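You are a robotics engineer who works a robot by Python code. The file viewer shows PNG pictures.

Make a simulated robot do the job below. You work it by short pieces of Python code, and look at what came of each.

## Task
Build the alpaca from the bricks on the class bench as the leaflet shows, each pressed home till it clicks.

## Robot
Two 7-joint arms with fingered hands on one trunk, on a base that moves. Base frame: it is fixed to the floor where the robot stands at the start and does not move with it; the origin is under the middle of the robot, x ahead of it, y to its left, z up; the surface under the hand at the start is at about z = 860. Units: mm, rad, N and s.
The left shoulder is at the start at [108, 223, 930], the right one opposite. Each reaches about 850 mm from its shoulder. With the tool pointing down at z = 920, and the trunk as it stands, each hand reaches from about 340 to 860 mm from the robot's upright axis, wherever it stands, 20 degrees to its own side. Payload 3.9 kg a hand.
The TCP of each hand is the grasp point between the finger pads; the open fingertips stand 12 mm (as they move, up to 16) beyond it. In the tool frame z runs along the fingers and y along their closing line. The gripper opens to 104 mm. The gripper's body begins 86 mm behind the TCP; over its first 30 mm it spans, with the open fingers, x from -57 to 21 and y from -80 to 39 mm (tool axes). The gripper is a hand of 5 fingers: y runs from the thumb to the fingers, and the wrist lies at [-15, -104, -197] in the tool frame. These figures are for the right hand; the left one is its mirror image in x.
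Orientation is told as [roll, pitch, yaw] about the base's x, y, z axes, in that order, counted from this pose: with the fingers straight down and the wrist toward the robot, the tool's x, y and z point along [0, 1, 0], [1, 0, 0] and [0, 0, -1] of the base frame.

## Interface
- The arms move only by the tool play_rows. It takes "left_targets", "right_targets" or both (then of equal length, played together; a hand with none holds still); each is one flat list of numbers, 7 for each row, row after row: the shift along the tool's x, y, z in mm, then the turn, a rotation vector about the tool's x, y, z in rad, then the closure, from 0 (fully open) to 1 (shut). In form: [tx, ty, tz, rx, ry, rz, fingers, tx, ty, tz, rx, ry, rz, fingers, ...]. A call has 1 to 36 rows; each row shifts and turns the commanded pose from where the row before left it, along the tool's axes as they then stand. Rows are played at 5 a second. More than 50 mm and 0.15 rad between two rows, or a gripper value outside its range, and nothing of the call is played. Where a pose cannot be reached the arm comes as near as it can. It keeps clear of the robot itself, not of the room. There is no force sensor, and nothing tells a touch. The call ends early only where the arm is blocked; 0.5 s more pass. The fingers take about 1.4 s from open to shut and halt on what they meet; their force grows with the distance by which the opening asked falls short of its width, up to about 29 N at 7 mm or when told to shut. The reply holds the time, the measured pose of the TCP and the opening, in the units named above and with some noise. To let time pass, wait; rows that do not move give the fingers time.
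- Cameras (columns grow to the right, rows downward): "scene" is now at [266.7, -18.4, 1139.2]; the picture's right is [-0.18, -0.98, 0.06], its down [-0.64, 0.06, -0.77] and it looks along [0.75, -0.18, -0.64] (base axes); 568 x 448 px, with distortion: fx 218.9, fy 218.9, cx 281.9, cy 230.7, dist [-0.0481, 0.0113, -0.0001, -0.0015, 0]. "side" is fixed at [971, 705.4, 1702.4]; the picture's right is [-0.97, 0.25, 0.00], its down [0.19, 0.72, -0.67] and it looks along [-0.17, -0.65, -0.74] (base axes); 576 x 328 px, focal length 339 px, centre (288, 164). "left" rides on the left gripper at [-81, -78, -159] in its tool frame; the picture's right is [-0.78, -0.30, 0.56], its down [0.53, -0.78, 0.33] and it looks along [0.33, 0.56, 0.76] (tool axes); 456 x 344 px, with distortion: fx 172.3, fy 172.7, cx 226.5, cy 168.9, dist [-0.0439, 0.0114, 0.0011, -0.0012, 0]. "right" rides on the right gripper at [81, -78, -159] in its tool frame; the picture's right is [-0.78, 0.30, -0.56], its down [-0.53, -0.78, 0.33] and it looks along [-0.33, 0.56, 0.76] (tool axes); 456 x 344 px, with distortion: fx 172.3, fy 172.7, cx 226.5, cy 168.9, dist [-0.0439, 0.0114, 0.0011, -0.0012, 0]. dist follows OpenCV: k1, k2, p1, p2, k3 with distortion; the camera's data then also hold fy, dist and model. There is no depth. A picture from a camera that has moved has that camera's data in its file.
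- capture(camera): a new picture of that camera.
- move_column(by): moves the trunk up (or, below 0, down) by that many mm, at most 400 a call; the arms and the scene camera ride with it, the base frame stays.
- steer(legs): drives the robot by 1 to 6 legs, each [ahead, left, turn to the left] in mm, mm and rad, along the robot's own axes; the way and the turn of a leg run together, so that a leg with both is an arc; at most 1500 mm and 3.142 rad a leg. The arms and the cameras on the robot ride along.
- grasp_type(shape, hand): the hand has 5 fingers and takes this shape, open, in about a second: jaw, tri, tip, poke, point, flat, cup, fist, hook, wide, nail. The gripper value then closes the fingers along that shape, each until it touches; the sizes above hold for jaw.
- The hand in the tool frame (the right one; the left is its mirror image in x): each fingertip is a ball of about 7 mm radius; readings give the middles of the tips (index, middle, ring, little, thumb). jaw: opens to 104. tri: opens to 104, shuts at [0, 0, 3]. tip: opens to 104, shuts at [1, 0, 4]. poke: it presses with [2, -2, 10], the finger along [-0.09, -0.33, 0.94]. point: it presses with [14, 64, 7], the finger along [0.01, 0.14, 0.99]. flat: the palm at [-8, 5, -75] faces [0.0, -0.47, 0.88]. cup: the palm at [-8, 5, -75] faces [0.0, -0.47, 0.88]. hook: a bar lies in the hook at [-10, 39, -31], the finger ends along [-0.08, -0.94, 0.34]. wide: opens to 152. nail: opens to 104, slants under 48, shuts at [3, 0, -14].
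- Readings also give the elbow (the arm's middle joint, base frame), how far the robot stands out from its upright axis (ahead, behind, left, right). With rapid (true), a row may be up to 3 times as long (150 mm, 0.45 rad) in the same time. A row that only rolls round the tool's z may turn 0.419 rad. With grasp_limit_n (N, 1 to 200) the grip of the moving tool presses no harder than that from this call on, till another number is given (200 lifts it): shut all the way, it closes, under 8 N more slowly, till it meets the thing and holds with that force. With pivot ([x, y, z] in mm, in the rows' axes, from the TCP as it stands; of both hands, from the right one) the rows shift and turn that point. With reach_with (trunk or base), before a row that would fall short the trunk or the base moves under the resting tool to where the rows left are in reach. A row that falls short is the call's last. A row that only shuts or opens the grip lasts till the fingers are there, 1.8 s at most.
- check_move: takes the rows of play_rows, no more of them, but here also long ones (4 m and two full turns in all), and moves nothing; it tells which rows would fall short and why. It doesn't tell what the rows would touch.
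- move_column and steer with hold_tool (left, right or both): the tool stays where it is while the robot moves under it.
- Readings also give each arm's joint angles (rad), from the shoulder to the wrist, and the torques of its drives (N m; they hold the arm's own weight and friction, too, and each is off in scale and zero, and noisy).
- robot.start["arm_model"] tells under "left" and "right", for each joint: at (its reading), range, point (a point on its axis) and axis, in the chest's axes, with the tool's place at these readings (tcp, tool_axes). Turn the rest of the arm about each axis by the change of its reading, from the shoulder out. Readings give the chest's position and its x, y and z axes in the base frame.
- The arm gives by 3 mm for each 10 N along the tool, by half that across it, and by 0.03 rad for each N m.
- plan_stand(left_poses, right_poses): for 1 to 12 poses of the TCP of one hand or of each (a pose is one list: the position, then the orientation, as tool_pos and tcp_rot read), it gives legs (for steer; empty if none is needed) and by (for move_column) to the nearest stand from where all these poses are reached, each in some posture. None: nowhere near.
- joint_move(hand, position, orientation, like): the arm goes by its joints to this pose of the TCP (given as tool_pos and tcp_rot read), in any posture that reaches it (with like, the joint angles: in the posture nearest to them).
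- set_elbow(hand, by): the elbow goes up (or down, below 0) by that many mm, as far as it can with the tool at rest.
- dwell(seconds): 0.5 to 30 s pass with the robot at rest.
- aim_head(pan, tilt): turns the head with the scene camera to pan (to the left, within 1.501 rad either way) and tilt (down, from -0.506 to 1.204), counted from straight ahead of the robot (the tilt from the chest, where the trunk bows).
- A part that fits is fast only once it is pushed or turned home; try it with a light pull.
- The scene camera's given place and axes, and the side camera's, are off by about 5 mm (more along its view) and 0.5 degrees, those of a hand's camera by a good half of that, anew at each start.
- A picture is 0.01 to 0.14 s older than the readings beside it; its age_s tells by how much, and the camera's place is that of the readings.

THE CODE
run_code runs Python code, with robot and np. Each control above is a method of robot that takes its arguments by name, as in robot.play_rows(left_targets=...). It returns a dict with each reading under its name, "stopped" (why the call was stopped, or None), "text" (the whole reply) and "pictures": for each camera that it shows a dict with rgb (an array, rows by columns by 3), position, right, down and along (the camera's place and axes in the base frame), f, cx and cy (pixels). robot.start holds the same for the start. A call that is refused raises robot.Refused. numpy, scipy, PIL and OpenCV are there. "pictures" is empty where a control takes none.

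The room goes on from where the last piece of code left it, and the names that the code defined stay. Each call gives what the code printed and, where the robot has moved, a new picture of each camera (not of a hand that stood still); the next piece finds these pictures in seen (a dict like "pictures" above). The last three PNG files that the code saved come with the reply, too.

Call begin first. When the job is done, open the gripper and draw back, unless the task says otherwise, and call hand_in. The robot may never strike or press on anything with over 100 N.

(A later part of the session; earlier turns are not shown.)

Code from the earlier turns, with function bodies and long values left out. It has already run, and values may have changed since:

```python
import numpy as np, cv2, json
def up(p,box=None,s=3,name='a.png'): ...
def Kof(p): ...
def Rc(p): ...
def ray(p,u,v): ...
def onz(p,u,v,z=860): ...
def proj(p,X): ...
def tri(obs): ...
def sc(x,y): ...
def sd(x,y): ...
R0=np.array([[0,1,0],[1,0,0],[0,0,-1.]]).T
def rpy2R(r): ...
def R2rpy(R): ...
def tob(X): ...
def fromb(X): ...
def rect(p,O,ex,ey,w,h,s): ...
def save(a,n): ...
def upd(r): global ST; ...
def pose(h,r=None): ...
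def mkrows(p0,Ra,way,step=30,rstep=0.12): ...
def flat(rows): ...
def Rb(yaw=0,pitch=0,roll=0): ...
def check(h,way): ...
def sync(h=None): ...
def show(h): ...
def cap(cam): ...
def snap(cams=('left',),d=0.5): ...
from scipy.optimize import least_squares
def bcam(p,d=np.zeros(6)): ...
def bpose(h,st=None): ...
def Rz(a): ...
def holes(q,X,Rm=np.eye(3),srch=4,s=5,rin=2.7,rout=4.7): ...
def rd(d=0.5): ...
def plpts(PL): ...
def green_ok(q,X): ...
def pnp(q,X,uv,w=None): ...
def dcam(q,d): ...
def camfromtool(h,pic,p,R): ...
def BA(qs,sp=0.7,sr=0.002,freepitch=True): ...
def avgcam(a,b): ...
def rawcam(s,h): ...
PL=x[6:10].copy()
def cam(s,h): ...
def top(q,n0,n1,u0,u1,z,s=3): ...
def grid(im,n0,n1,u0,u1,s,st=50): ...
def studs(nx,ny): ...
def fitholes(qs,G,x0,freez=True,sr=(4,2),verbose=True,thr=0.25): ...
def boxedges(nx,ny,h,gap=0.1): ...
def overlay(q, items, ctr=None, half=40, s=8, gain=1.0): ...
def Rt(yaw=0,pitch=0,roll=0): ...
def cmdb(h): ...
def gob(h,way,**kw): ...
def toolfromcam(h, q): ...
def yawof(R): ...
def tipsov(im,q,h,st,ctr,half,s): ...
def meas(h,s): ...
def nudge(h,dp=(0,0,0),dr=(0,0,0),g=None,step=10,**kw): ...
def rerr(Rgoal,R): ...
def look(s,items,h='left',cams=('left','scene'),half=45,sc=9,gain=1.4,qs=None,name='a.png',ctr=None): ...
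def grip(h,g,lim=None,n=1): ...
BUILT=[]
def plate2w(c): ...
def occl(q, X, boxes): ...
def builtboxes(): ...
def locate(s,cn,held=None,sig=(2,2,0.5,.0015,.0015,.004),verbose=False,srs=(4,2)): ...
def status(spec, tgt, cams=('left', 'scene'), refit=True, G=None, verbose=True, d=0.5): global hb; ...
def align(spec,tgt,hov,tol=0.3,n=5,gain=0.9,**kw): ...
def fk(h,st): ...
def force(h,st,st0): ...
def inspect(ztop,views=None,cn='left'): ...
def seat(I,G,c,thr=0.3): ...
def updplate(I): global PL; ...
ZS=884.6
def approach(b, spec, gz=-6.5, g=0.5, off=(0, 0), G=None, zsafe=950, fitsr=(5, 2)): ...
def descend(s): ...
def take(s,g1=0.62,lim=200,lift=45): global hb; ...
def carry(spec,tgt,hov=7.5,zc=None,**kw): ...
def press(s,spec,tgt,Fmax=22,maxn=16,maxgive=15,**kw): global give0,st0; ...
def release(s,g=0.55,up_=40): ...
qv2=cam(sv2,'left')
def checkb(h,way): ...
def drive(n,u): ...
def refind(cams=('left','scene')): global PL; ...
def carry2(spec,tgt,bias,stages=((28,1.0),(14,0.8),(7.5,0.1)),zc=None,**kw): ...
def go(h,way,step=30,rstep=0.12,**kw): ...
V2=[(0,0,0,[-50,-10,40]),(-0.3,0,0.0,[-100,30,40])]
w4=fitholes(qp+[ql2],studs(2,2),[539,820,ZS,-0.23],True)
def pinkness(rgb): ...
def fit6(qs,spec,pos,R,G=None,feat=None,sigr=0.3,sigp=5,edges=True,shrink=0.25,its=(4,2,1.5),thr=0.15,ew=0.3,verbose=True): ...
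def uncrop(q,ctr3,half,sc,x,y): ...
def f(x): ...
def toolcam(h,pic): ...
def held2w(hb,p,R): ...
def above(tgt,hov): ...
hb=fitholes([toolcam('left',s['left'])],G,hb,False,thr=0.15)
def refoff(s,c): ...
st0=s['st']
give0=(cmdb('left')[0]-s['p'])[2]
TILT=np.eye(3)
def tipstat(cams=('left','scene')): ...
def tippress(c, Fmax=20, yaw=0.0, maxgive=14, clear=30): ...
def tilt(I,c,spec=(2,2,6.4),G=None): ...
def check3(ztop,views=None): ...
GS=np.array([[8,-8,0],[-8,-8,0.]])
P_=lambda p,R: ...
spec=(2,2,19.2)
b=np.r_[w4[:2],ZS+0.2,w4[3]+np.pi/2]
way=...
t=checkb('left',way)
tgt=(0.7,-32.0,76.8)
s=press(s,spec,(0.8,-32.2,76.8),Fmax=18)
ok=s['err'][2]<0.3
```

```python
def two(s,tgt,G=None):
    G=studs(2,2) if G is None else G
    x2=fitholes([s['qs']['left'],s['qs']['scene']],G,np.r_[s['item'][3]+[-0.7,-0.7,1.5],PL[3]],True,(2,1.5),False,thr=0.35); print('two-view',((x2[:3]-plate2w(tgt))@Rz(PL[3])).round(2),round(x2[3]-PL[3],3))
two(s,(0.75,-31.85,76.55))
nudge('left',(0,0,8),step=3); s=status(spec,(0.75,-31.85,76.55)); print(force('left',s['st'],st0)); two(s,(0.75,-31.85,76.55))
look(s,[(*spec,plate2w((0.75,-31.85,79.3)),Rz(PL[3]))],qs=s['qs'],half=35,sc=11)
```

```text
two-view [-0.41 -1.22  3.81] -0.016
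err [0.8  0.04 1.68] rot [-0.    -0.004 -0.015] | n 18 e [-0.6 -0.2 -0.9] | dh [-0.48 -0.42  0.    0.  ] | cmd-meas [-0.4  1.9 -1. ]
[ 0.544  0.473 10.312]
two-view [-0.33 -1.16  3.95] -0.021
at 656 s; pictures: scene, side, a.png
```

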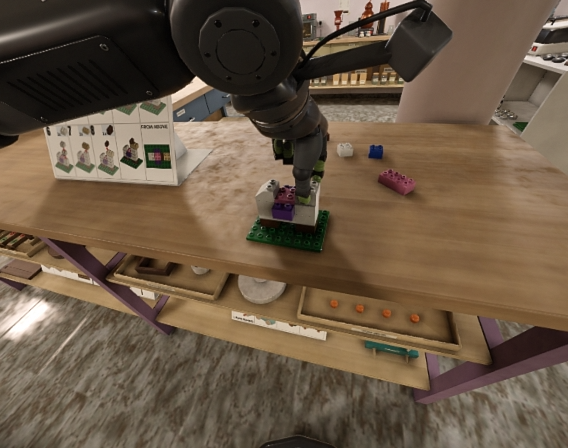

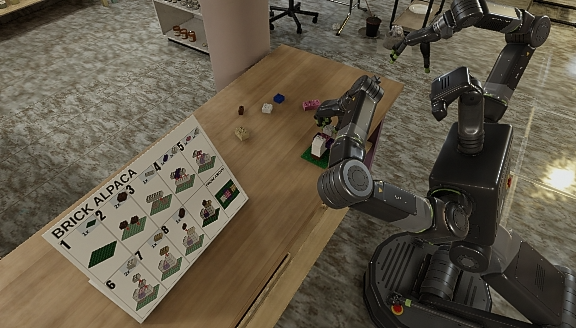

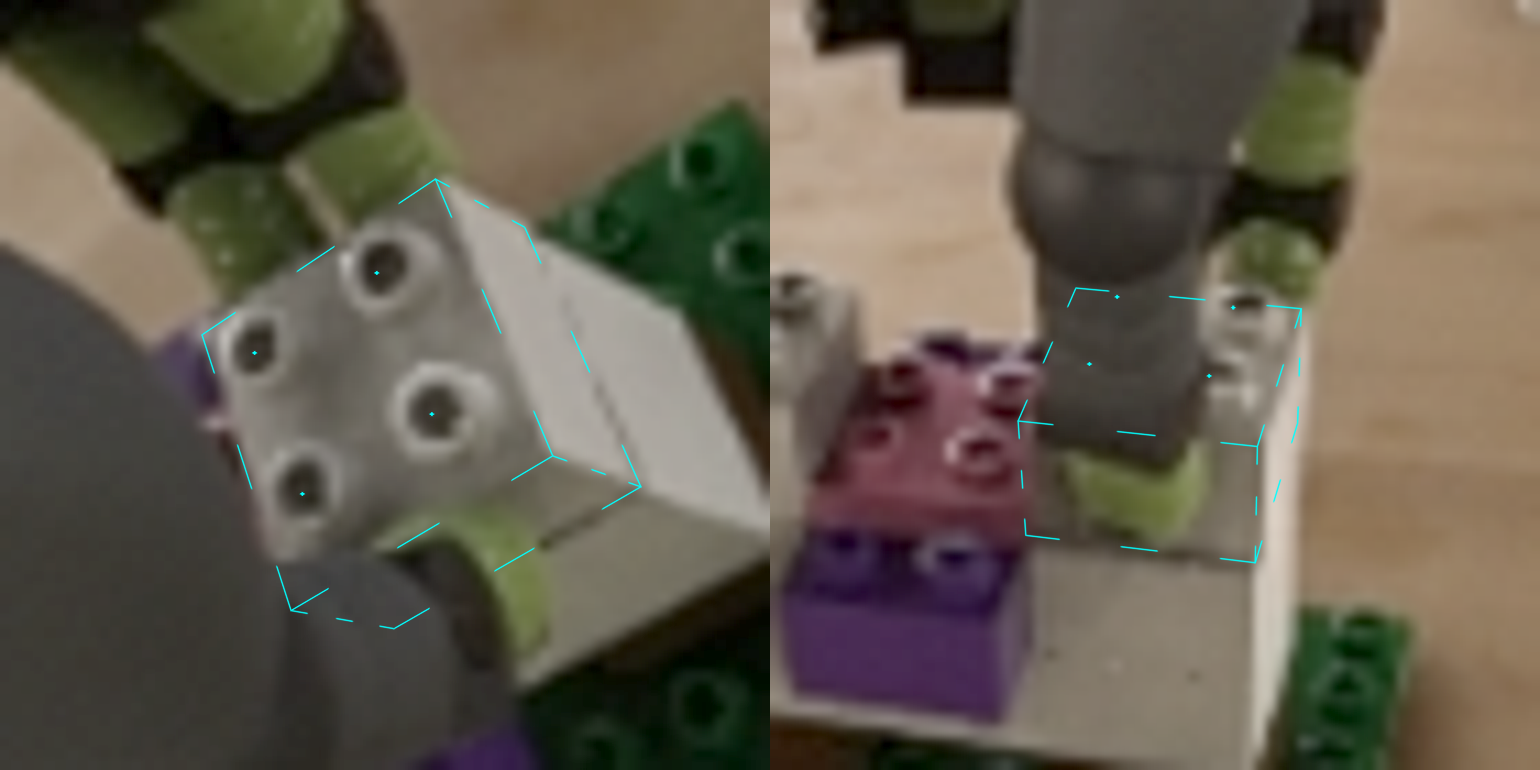

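```python
tgt=(0.75,-31.9,76.6)
nudge('left',(0,0,8),step=3)
def fixz(spec,tgt,G=None,GS_=None,n=2,dz0=1.0):
    global hb
    G=studs(*spec[:2]) if G is None else G; D=[]
    for i in range(n):
        s=status(spec,tgt,G=G,verbose=False); pos=s['item'][3]; v=s['qs']['left']['position']-pos; v/=v[2]; Rw=s['item'][4]
        Gs=G[G[:,1]<0] if GS_ is None else GS_
        X=Gs@Rw.T+pos+dz0*v; H=holes(s['qs']['scene'],X,Rw,srch=2.5); g=H[:,2]>0.2
        if not g.any(): print('no holes'); continue
        r=least_squares(lambda t:(proj(s['qs']['scene'],Gs[g]@Rw.T+pos+t[0]*v)-H[g,:2]).ravel(),[dz0],loss='cauchy',f_scale=0.3); D.append(r.x[0]); print('dz',r.x[0].round(2),'res',r.fun.round(2))
    if D:
        dz=np.mean(D); hb[:3]+=dz*(v@(s['R']@R0.T@TILT)); print('hb',hb)
    return s
s=fixz(spec,tgt,dz0=2.0)
s=align(spec,(0.75,-32.1,76.6),6.0,tol=0.35,n=5,gain=0.75); look(s,[s['item']],qs=s['qs'],half=35,sc=11)
```

```text
dz 1.94 res [ 0.26  0.43 -0.68 -0.13]
dz 2.71 res [ 0.42  0.23 -0.25 -0.23]
hb [-0.371 -0.456  8.044 -0.013]
err [-1.02 -0.25  7.27] rot [-0.001  0.001 -0.029] | n 17 e [-0.7  0.   0. ] | dh [ 0.  0. -0.  0.] | cmd-meas [-0.2  0.9  3.7]
err [ 0.48 -0.44  7.37] rot [ 0.001  0.001 -0.01 ] | n 17 e [-0.7  0.4 -0.7] | dh [ 0.01  0.02 -0.    0.  ] | cmd-meas [-0.9  1.3  2.6]
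err [ 0.22 -0.38  6.61] rot [ 0.002  0.003 -0.001] | n 16 e [-0.9  0.1 -0.7] | dh [-0.01 -0.01 -0.   -0.  ] | cmd-meas [-1.   1.6  2.4]
err [ 0.06 -0.27  5.35] rot [ 0.003  0.003 -0.001] | n 16 e [-0.1  0.3 -0.6] | dh [-0.01 -0.01 -0.   -0.  ] | cmd-meas [-1.   1.7  3.2]
at 661 s; pictures: scene, side, a.png
```

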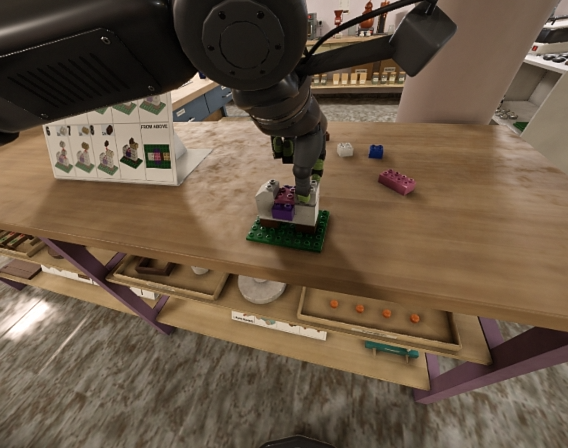

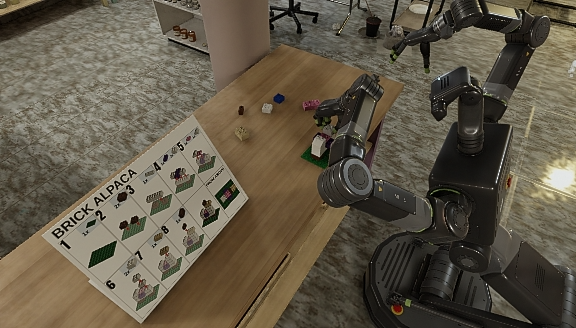

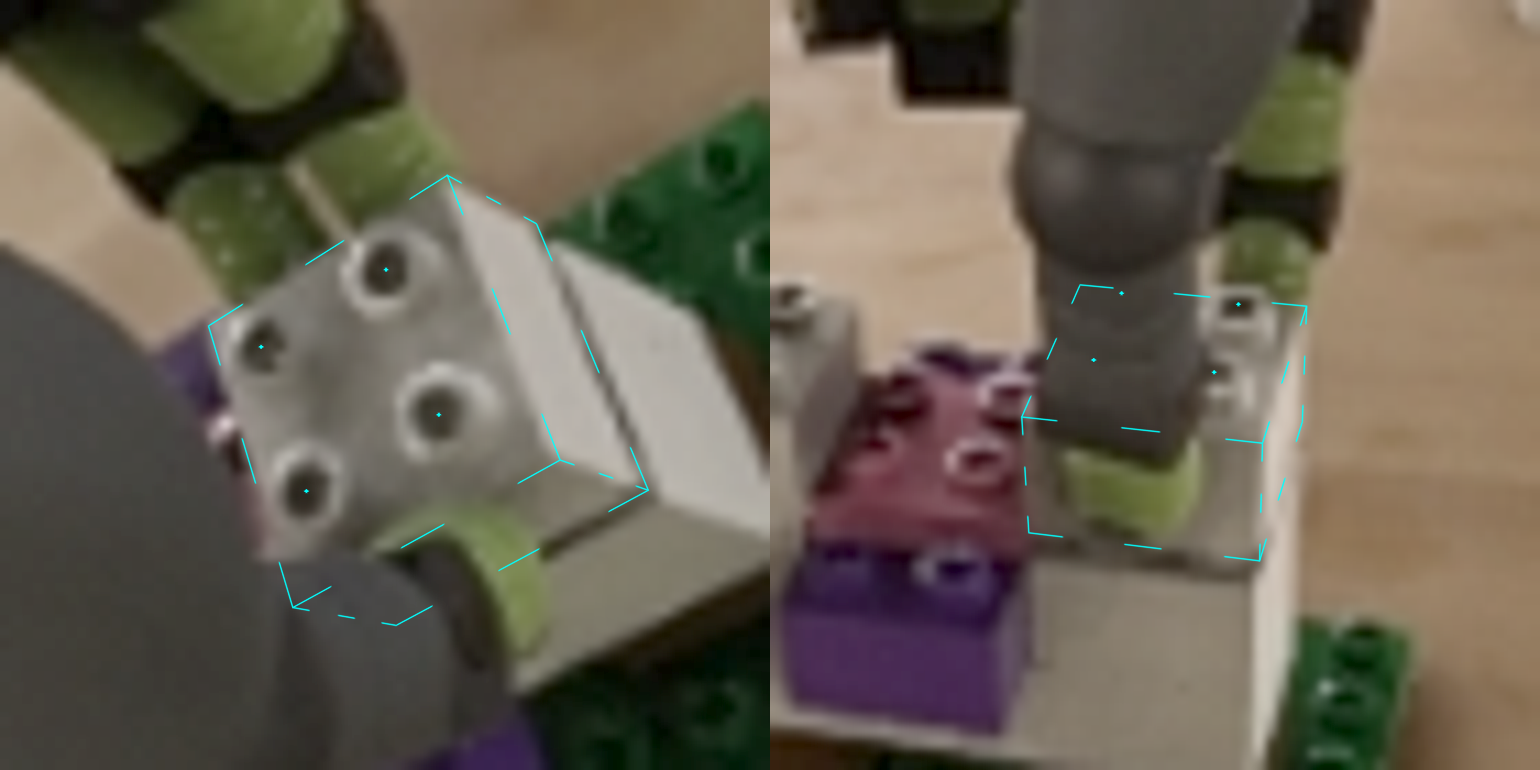

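```python
s=press(s,spec,(0.75,-31.9,76.6),Fmax=18); two(s,(0.75,-31.9,76.6))
```

```text
err [-0.27 -0.56  4.31] rot [0.001 0.003 0.003] F [ 0.1 -0.   2.5] give 0.5 hb [-0.5  -1.02  8.04 -0.  ]
err [-0.13 -0.22  3.59] rot [ 0.001  0.003 -0.   ] F [-1.5  0.1  4.1] give 1.2 hb [-0.5  -0.86  8.04 -0.01]
err [ 0.01 -0.14  2.9 ] rot [-0.001  0.002 -0.   ] F [-0.2  1.2  5.5] give 2.0 hb [-0.48 -0.71  8.04 -0.01]
err [-0.   -0.1   2.88] rot [-0.001  0.001  0.007] F [0.4 0.6 6.7] give 3.5 hb [-0.36 -0.72  8.04  0.  ]
err [-0.13 -0.61  1.02] rot [-0.    -0.006 -0.001] F [0.4 0.4 8.5] give 3.9 hb [-0.29 -0.85  8.04 -0.  ]
err [ 0.09 -0.1  -0.  ] rot [-0.002 -0.006  0.002] F [-1.1  0.6  9.3] give 5.0 hb [-0.3  -0.61  8.04 -0.  ]
err [ 0.19  0.19 -0.88] rot [-0.001 -0.007  0.002] F [ 0.3  0.8 11.4] give 6.4 hb [-0.   -0.4   8.04 -0.  ]
err [ 0.22  0.43 -0.98] rot [-0.002 -0.009  0.005] F [-1.3  0.6 14.6] give 8.5 hb [-0.02 -0.11  8.04  0.  ]
err [ 0.33  0.41 -1.31] rot [-0.004 -0.014  0.005] F [ 0.5  1.2 19.6] give 10.3 hb [ 0.51  0.07  8.04 -0.  ]
two-view [-0.24 -0.2  -0.24] 0.006
at 670 s; pictures: scene, left, side, a.png
```

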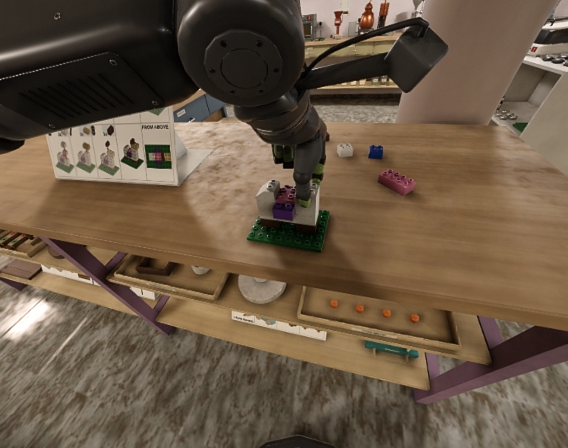

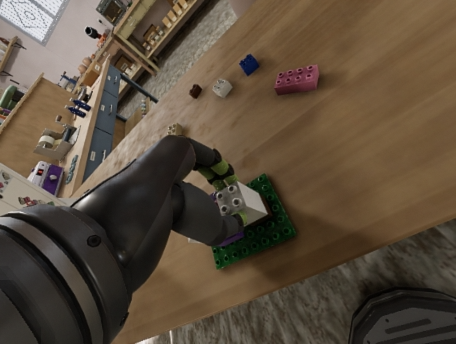

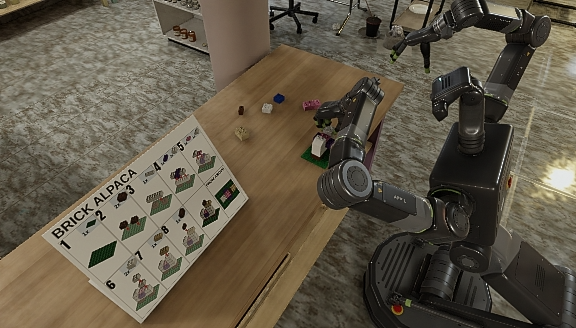

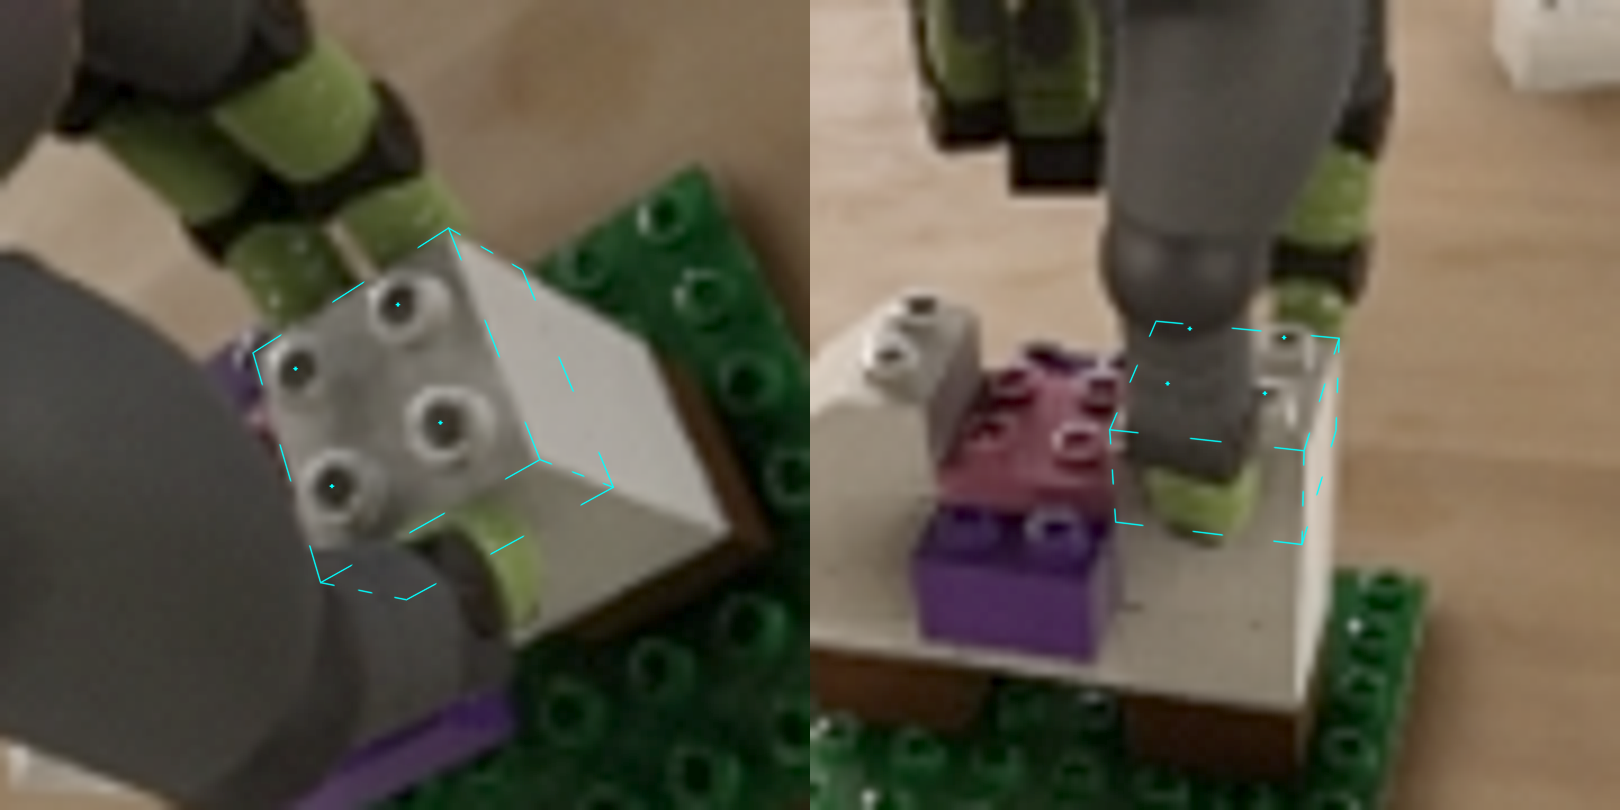

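```python
release(s); BUILT.append((2,2,19.2,0,-32,76.8))
I=check3(76.8,V2); tilt(I,(0,-32,76.8)); seat(I,GS,(0,32,76.8))
w3=fitholes([qv2],studs(2,2),[781,356,ZS,0.33],False)
gob('left',[(np.array([600,500,1005.]),Rt(0),0.5)])
drive(55,330)
s=approach(w3,spec,zsafe=1000,fitsr=(6,2)); s=descend(s)
```

```text
left studs 13 inl 13 e [ 0.824  0.546 -0.189] [ 0.106 -0.073 -3.497]
left studs 17 inl 17 e [ 0.767 -0.444 -0.453] [-0.731  0.486 -3.877]
scene studs 14 inl 13 e [-0.667 -0.081  0.304] [-0.947 -0.292 -3.242]
plate [494.982 440.563 871.838  -0.055] moved [-0.3 -0. ] 0.004
tilt (0, -32, 76.8) [ 1.06  0.   -0.52] [-0.004  0.002  0.007]
seat (0, 32, 76.8) [ 1.1   0.2  -0.25] -0.001
fit [781.163 355.941 884.6     0.311] n 4 med res 0.06
robot at [ 54.2 332.1   0. ] 0.004
fit [782.058 355.267 884.6     0.31 ] n 4 med res 0.02
fit [782.935 356.065 884.6     0.313] n 4 med res 0.07
over [-0.1  1.2 25.4] [-0.    -0.003  0.315]
at [-0.8 -0.8 -0.2] [0.004 0.007 0.011]
at [-0.4 -0.2  1. ] [0.004 0.007 0.01 ]
at [ 0.4 -0.5  0.5] [0.003 0.007 0.004]
at 692 s; pictures: scene, right, left, side, a.png
```

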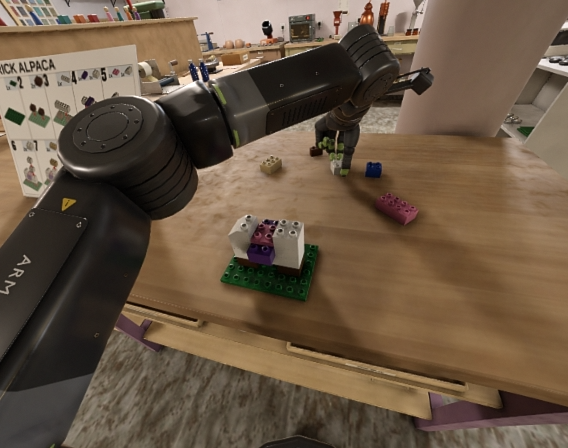

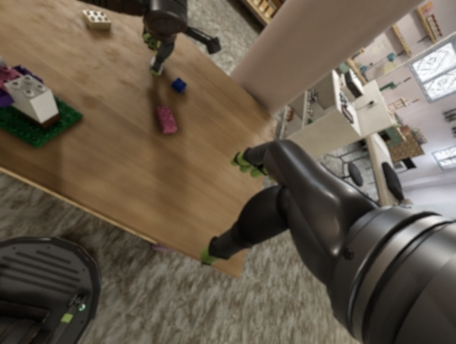

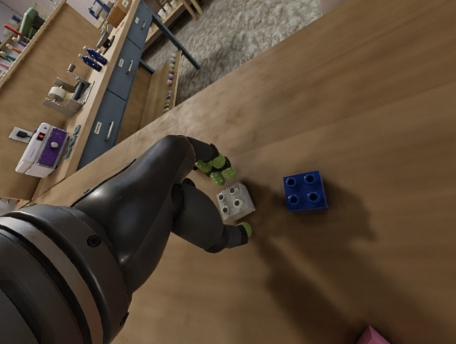

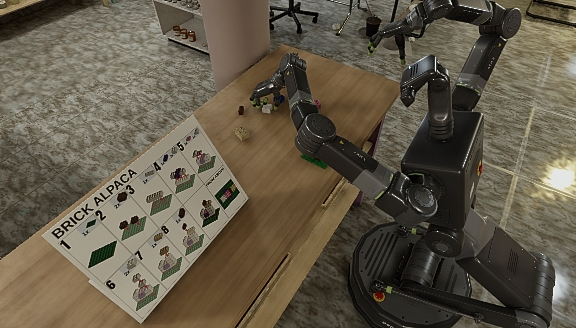

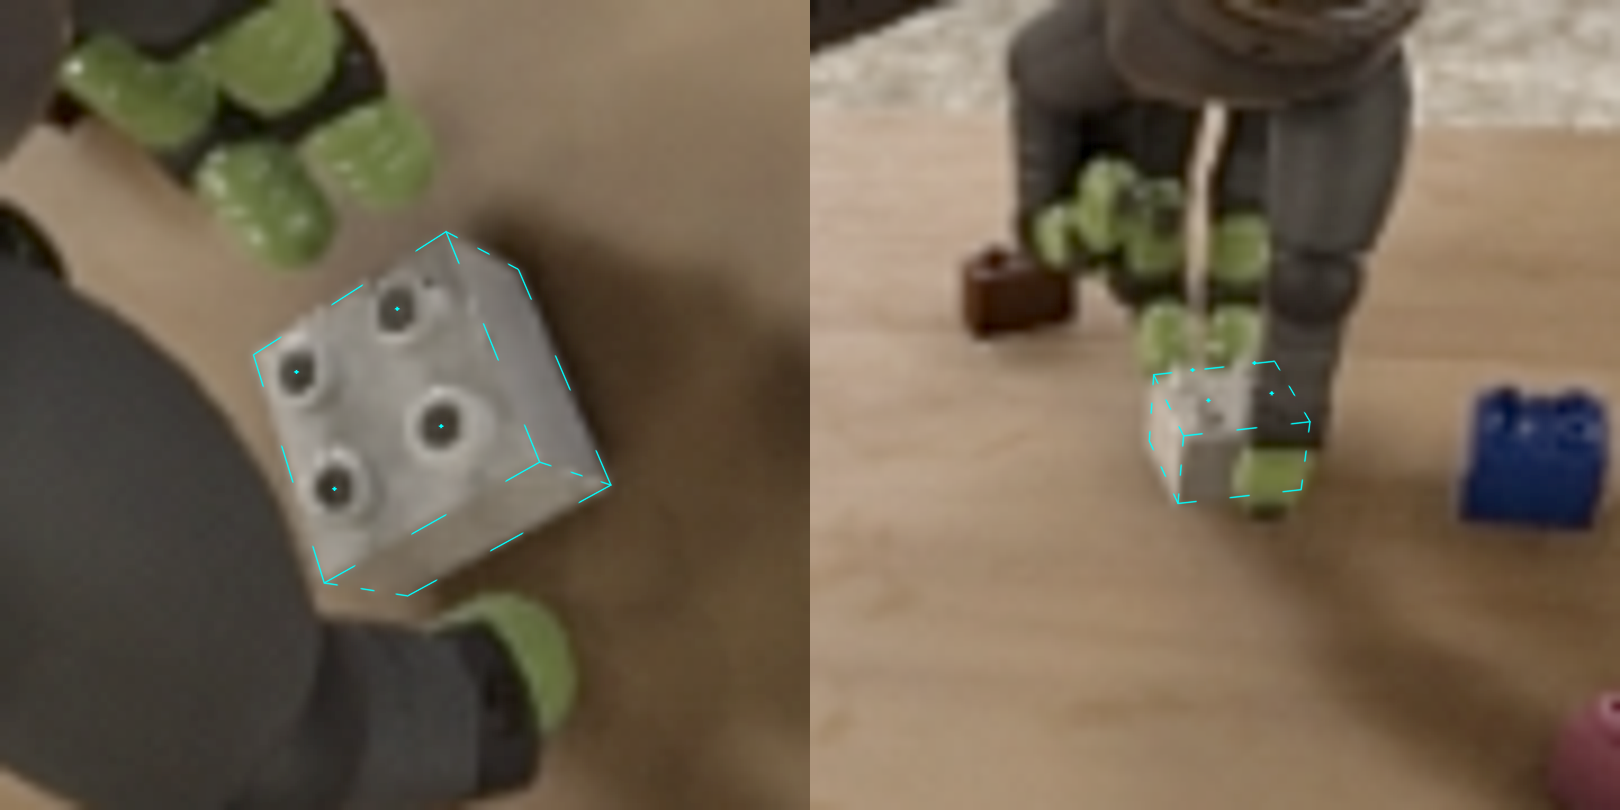

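```python
take(s,lim=17,lift=60); hb[2]+=1.0
gob('left',[(np.array([720,420,1000.]),Rt(0.1),1),(np.array([610,490,1010.]),Rt(-0.05),1)],step=20,rstep=0.08)
drive(-35,315)
gob('left',[(np.array([500,490,1010.]),Rt(-0.05),1)],step=20); s=refind()
def carry3(spec,tgt,G=None,GS_=None,hov=6.8,zc=None):
    pa,Ra=above(tgt,25); p0,R0_=cmdb('left'); z=max(pa[2],p0[2],zc or 0)
    gob('left',[(np.r_[p0[:2],z],R0_,1),(np.r_[pa[:2],z],Ra,1),(pa,Ra,1)],step=20,rstep=0.08)
    s=align(spec,tgt,11,tol=0.9,n=3,G=G); s=fixz(spec,tgt,G=G,GS_=GS_,dz0=0.3)
    s=align(spec,tgt,hov,tol=0.35,n=6,gain=0.75,G=G); look(s,[s['item']],qs=s['qs']); return s
tgt=(0.9,-31.9,95.7)
s=carry3(spec,tgt)
```

```text
hb [-0.24   0.649  6.041 -0.004]
fit [-1.553  0.506  6.041 -0.05 ] n 4 med res 0.09
fit [-1.833  1.165  6.041 -0.056] n 4 med res 0.06
fit [-1.781  0.888  6.041 -0.049] n 4 med res 0.05
23.3 [[-9.0, 17.0, 3.6], [8.1, 18.9, 4.3], [25.7, -5.4, -66.1], [37.2, -6.8, -71.2], [0.4, -23.7, 3.0]]
robot at [-31.1 316.7   0. ] 0.005
left studs 13 inl 13 e [0.37  0.095 0.196] [-0.048  0.03   1.714]
scene studs 14 inl 12 e [-0.454 -0.124  0.071] [-0.047 -0.082 -3.024]
plate [495.406 440.482 871.838  -0.053]
err [ 0.01  0.35 23.97] rot [-0.001  0.003 -0.002] | n 16 e [ 0.8  1.2 -0.4] | dh [ 0.   -0.59  0.    0.  ] | cmd-meas [-0.  -0.9  1. ]
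err [ 0.95 -0.82 12.92] rot [-0.001  0.002 -0.004] | n 16 e [ 0.8  0.5 -0.7] | dh [-0.03  0.02 -0.   -0.  ] | cmd-meas [-1.  -0.   0.4]
err [-0.41 -0.99 11.31] rot [-0.     0.003  0.004] | n 16 e [-1.2  0.3 -0.1] | dh [ 0.02 -0.01 -0.   -0.  ] | cmd-meas [-0.4  0.8  0.3]
dz -1.52 res [ 0.04 -0.   -0.57 -0.05]
dz -1.8 res [-0.   -0.03 -0.7  -0.03]
hb [-0.97   1.142  5.381 -0.047]
err [ 0.37 -0.07  9.51] rot [-0.     0.003  0.008] | n 17 e [-1.1  0.4 -0.3] | dh [-0.05 -0.    0.    0.  ] | cmd-meas [-0.4  0.8  0.4]
err [1.24 0.53 7.11] rot [-0.     0.002  0.009] | n 17 e [-0.1  0.1 -0.7] | dh [-0.    0.02  0.   -0.  ] | cmd-meas [-1.6  0.3  0.8]
err [-0.28  0.39  7.03] rot [ 0.001 -0.    -0.003] | n 15 e [-0.1  0.3 -0.6] | dh [-0.01 -0.02  0.    0.  ] | cmd-meas [-1.   0.   0.6]
err [-0.24 -0.14  6.96] rot [ 0.002  0.    -0.044] | n 17 e [-1.1  1.5 -0.2] | dh [-0.09  0.33  0.   -0.04] | cmd-meas [-1.   0.6  0.5]
err [-0.6  -0.22  6.75] rot [ 0.005 -0.006 -0.   ] | n 17 e [-1.6  0.9 -0.9] | dh [-0.07 -0.37  0.    0.01] | cmd-meas [-0.5  0.3  0.6]
err [-0.64 -1.48  7.56] rot [-0.006  0.002  0.021] | n 17 e [ 0.1  0.2 -0.7] | dh [-0.09 -0.57  0.    0.02] | cmd-meas [-0.   1.2 -0.2]
at 719 s; pictures: scene, right, left, side, b.png, a.png
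```

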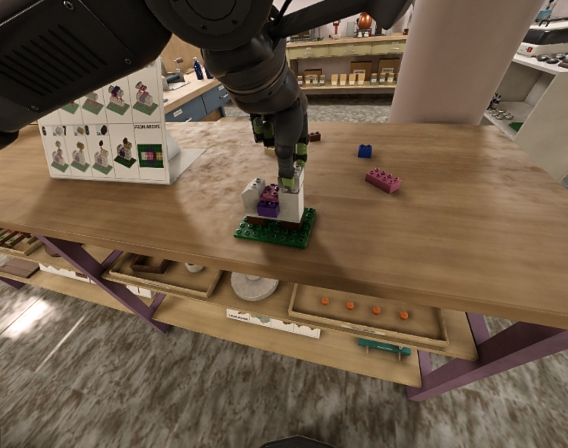

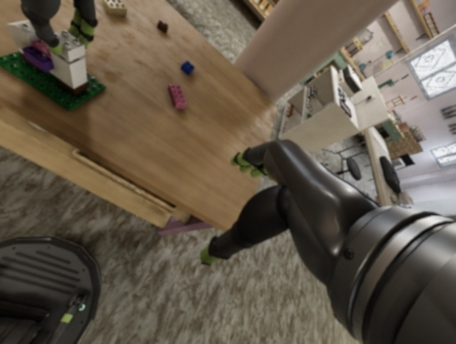

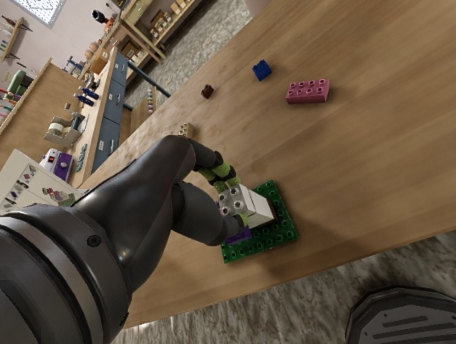

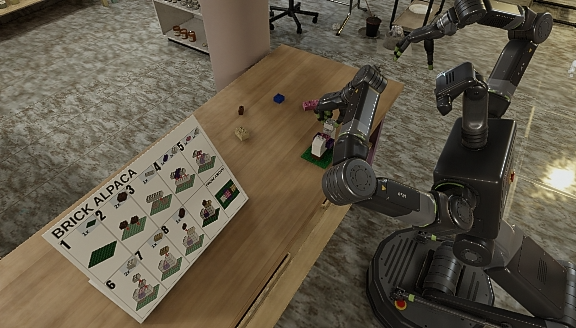

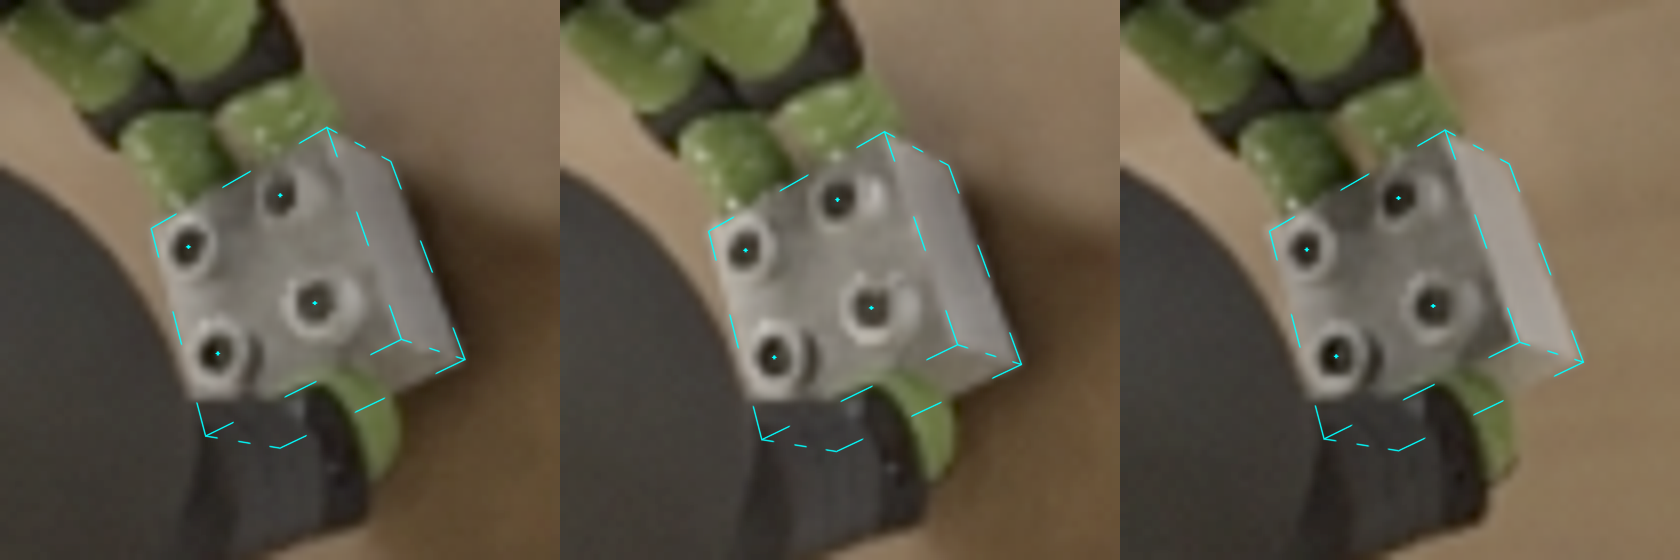

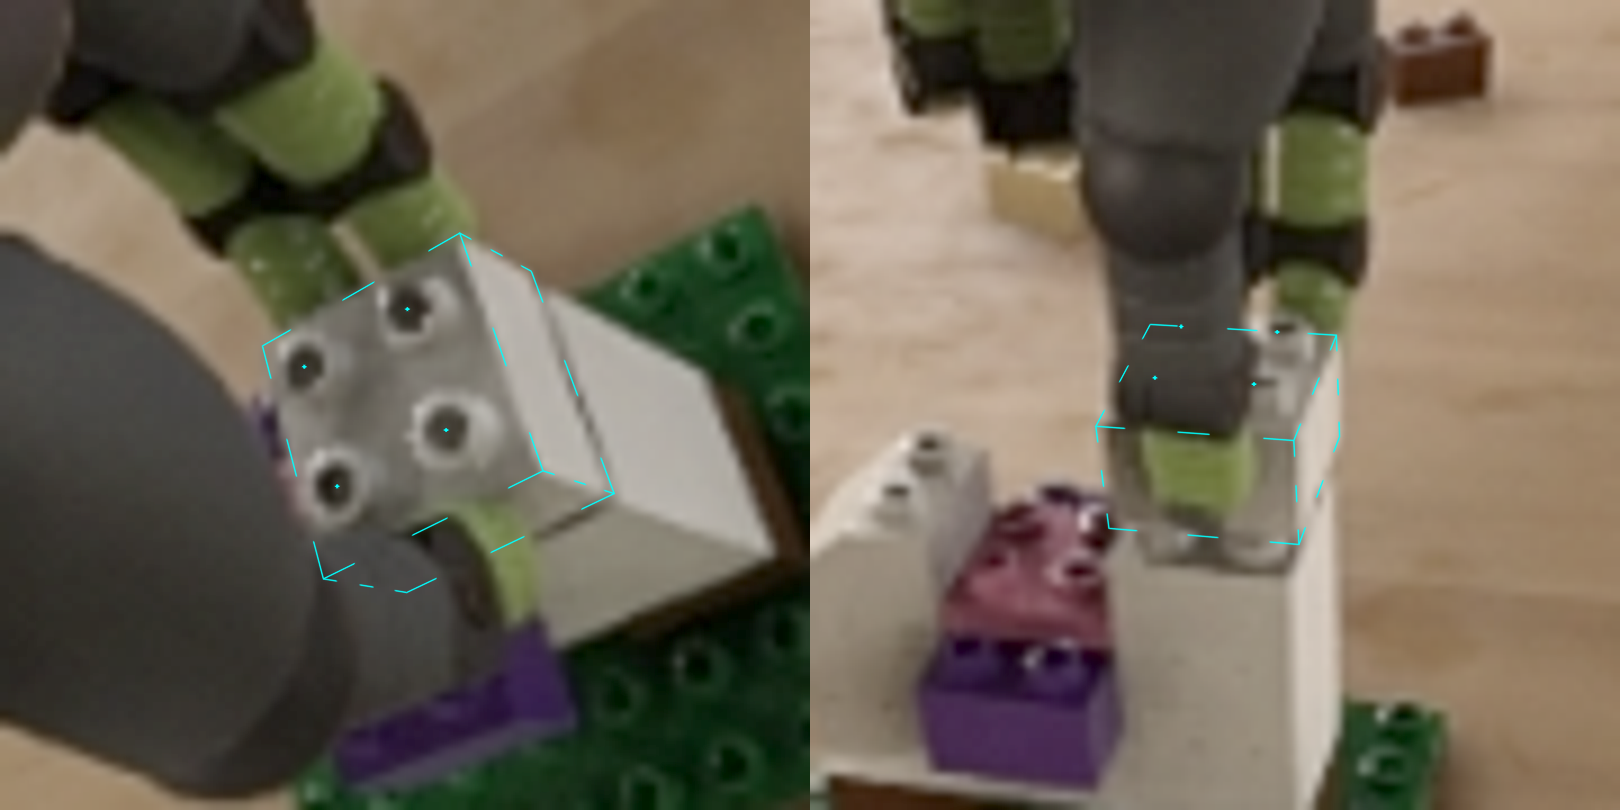

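```python
def align2(spec,tgt,hov,tol=0.45,n=8,G=None):
    for i in range(n):
        s=status(spec,tgt,G=G); e=s['err']-[0,0,hov]
        if np.hypot(*e[:2])<tol and abs(e[2])<1.0 and abs(s['re'][2])<0.02: break
        if i<n-1: nudge('left',-0.7*(Rz(PL[3])@e),[0,0,-0.6*s['re'][2]*(abs(s['re'][2])>0.012)],step=8)
    return s
s=align2(spec,tgt,6.0)
s=press(s,spec,tgt,Fmax=17); two(s,tgt)
```

```text
err [-0.63 -1.45  7.53] rot [-0.005  0.002  0.02 ] | n 17 e [-0.   0.2 -0.6] | dh [ 0.   -0.01  0.   -0.  ] | cmd-meas [-0.   1.2 -0.1]
err [-0.24  0.34  6.39] rot [-0.006  0.003  0.016] | n 17 e [-0.2  0.5 -0.4] | dh [-0.05  0.    0.    0.  ] | cmd-meas [-0.   0.4 -0. ]
err [0.46 0.71 4.41] rot [-0.005  0.003  0.014] F [-0.2 -0.1  0.6] give -0.5 hb [-1.31  0.54  5.38 -0.05]
err [-0.43 -0.29  2.53] rot [-0.005  0.002  0.02 ] F [0.3 0.2 3. ] give -0.9 hb [-1.24  0.75  5.38 -0.05]
err [-0.69  0.1   2.31] rot [-0.006 -0.     0.021] F [ 0.5 -1.3  4.8] give 0.4 hb [-1.17  0.56  5.38 -0.04]
err [-0.62 -0.13  2.12] rot [-0.006 -0.001  0.019] F [ 0.3 -0.8  6.9] give 1.7 hb [-1.16  0.66  5.38 -0.05]
err [-0.58  0.15  1.95] rot [-0.007 -0.     0.027] F [ 0.6 -0.7  8.1] give 3.1 hb [-1.15  1.17  5.38 -0.04]
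err [-0.56  0.26  1.74] rot [-0.008 -0.002  0.013] F [-2.1 -0.2 12.7] give 5.1 hb [-1.36  1.45  5.38 -0.05]
err [-0.28  0.5   1.58] rot [-0.01  -0.003  0.019] F [-0.3  0.2 15.9] give 7.1 hb [-1.03  1.73  5.38 -0.05]
err [-0.25  0.46  1.41] rot [-0.009 -0.003  0.015] F [-1.2  0.1 17. ] give 9.1 hb [-1.2   2.06  5.38 -0.05]
two-view [-0.88 -0.35  2.75] 0.018
at 728 s; pictures: scene, left, side, a.png
```

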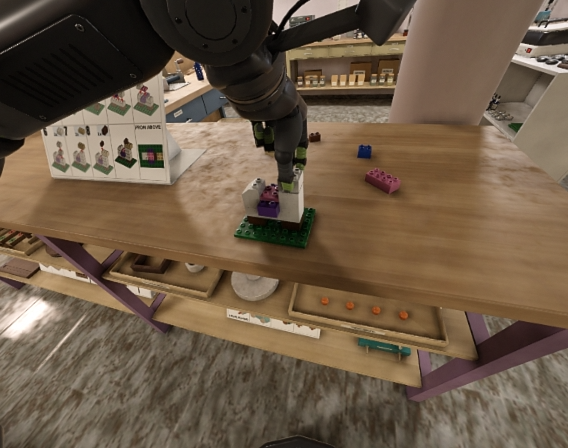

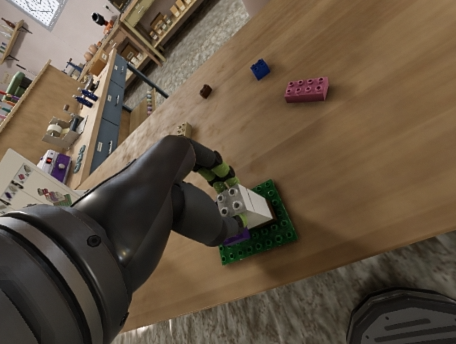

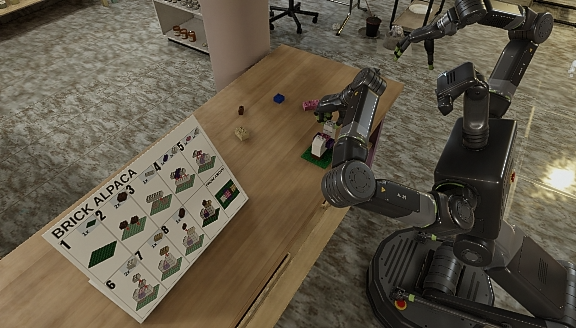

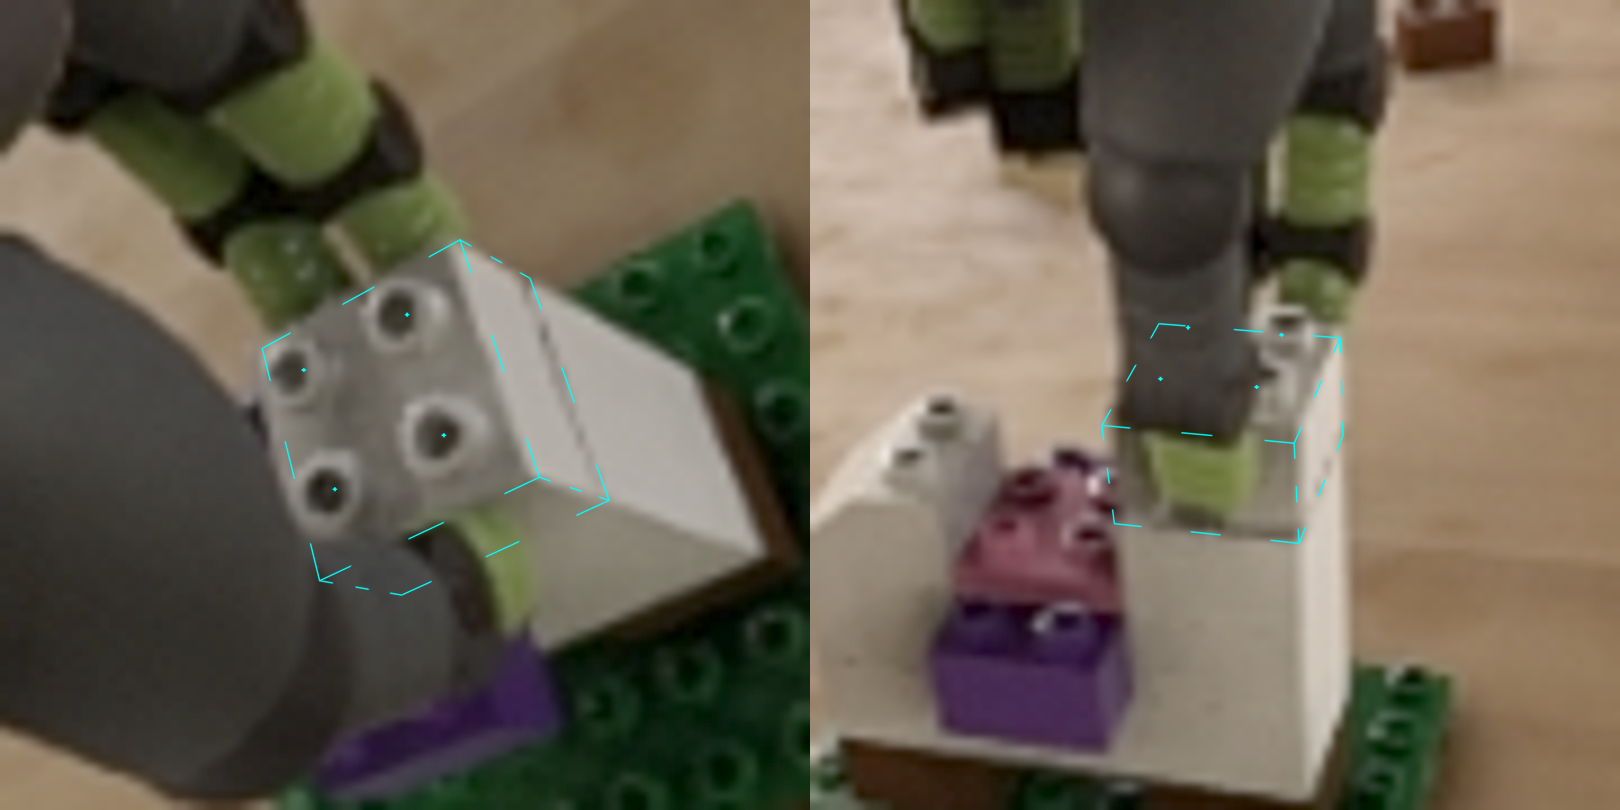

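```python
def shiftz(s,dz):
    global hb
    v=s['qs']['left']['position']-s['item'][3]; v/=v[2]; hb[:3]+=dz*(v@(s['R']@R0.T@TILT))
nudge('left',(0,0,12.5),step=3); shiftz(s,1.6)
tgt=(1.0,-31.9,95.7)
s=align2(spec,tgt,6.0)
def press2(s,spec,tgt,Fmax=18,maxn=20,G=None):
    global st0,give0
    st0=s['st']; give0=(cmdb('left')[0]-s['p'])[2]; F=np.zeros(3); give=0
    for i in range(maxn):
        e=s['err']; free=F[2]<3.5 and e[2]>2.5
        corr=-0.6*(Rz(PL[3])@np.r_[e[:2],0]) if free else np.zeros(3)
        dz=(-0.4 if np.hypot(*e[:2])>0.6 else -1.0) if free else -2.0
        nudge('left',corr+[0,0,dz]); s=status(spec,tgt,verbose=False,G=G); F=force('left',s['st'],st0); give=give0-(cmdb('left')[0]-s['p'])[2]
        print('err',s['err'].round(2),'rot',s['re'].round(3),'F',F.round(1),'give %.1f'%give,'hb',hb.round(2))
        if F[2]>Fmax or give>14: break
    s['give']=give; look(s,[(*spec,plate2w(tgt),Rz(PL[3]))],qs=s['qs']); return s
s=press2(s,spec,tgt); two(s,tgt)
```

```text
err [-1.61 -0.21  6.22] rot [-0.005  0.003  0.021] | n 16 e [-0.2  0.3 -0.5] | dh [-0.4  -0.51  0.    0.01] | cmd-meas [0.  0.5 0.1]
err [-1.1   0.24  6.22] rot [-0.004  0.004  0.006] | n 17 e [ 0.7  0.2 -0.5] | dh [ 0.03 -0.02  0.   -0.  ] | cmd-meas [ 0.7  0.1 -0. ]
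err [ 1.12 -0.54  6.62] rot [-0.003  0.003 -0.01 ] | n 17 e [-1.2  0.4 -0.8] | dh [ 0.44  0.23 -0.   -0.02] | cmd-meas [-0.3  1.  -0.6]
err [-0.37  0.05  4.89] rot [-0.004  0.003 -0.008] | n 17 e [ 0.1  1.  -0.8] | dh [ 0.01  0.   -0.    0.  ] | cmd-meas [0.4 0.8 0.7]
err [0.3  0.05 5.55] rot [-0.003  0.004 -0.018] | n 17 e [-0.2  1.  -0.1] | dh [-0.2  -0.51 -0.   -0.01] | cmd-meas [-0.2  0.3  0.8]
err [0.06 0.24 4.86] rot [-0.004  0.003 -0.015] F [-0.5 -0.2  0.9] give 0.3 hb [-2.1   0.41  6.98 -0.07]
err [ 0.04 -0.02  4.09] rot [-0.004  0.005  0.019] F [-0.4 -0.4  1.1] give 0.5 hb [-2.28  0.11  6.98 -0.03]
err [ 0.23 -0.27  3.45] rot [-0.004  0.005  0.006] F [-0.3  0.5  2.3] give 0.9 hb [-2.24  0.12  6.98 -0.04]
err [ 0.15 -0.06  2.8 ] rot [-0.005  0.003  0.006] F [-0.1 -0.2  4.4] give 1.2 hb [-2.12  0.42  6.98 -0.04]
err [ 0.27 -0.06  2.62] rot [-0.005  0.003  0.   ] F [-0.1 -0.2  6.6] give 3.1 hb [-1.98  0.56  6.98 -0.05]
err [ 0.29 -0.01  2.17] rot [-0.006  0.    -0.001] F [-1.7 -0.2  9.5] give 4.6 hb [-2.03  0.79  6.98 -0.05]
err [ 0.24 -0.22  0.06] rot [-0.006  0.    -0.001] F [-0.5 -0.1  8.2] give 4.5 hb [-1.99  0.72  6.98 -0.05]
err [-0.07 -0.06 -0.42] rot [-0.006 -0.003 -0.001] F [-0.2  0.7 10.7] give 6.0 hb [-1.98  1.09  6.98 -0.05]
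err [ 0.36  0.32 -0.87] rot [-0.007 -0.002 -0.001] F [-2.   0.5 12.8] give 7.6 hb [-2.01  1.39  6.98 -0.05]
err [ 0.76  0.84 -1.84] rot [-0.008 -0.003  0.001] F [-2.   0.7 17.6] give 8.6 hb [-1.89  1.66  6.98 -0.05]
err [ 0.62  0.91 -2.05] rot [-0.009 -0.007 -0.003] F [-0.3  1.2 20.1] give 10.4 hb [-1.64  1.8   6.98 -0.05]
two-view [-0.03  0.13 -0.63] -0.003
at 745 s; pictures: scene, left, side, a.png
```

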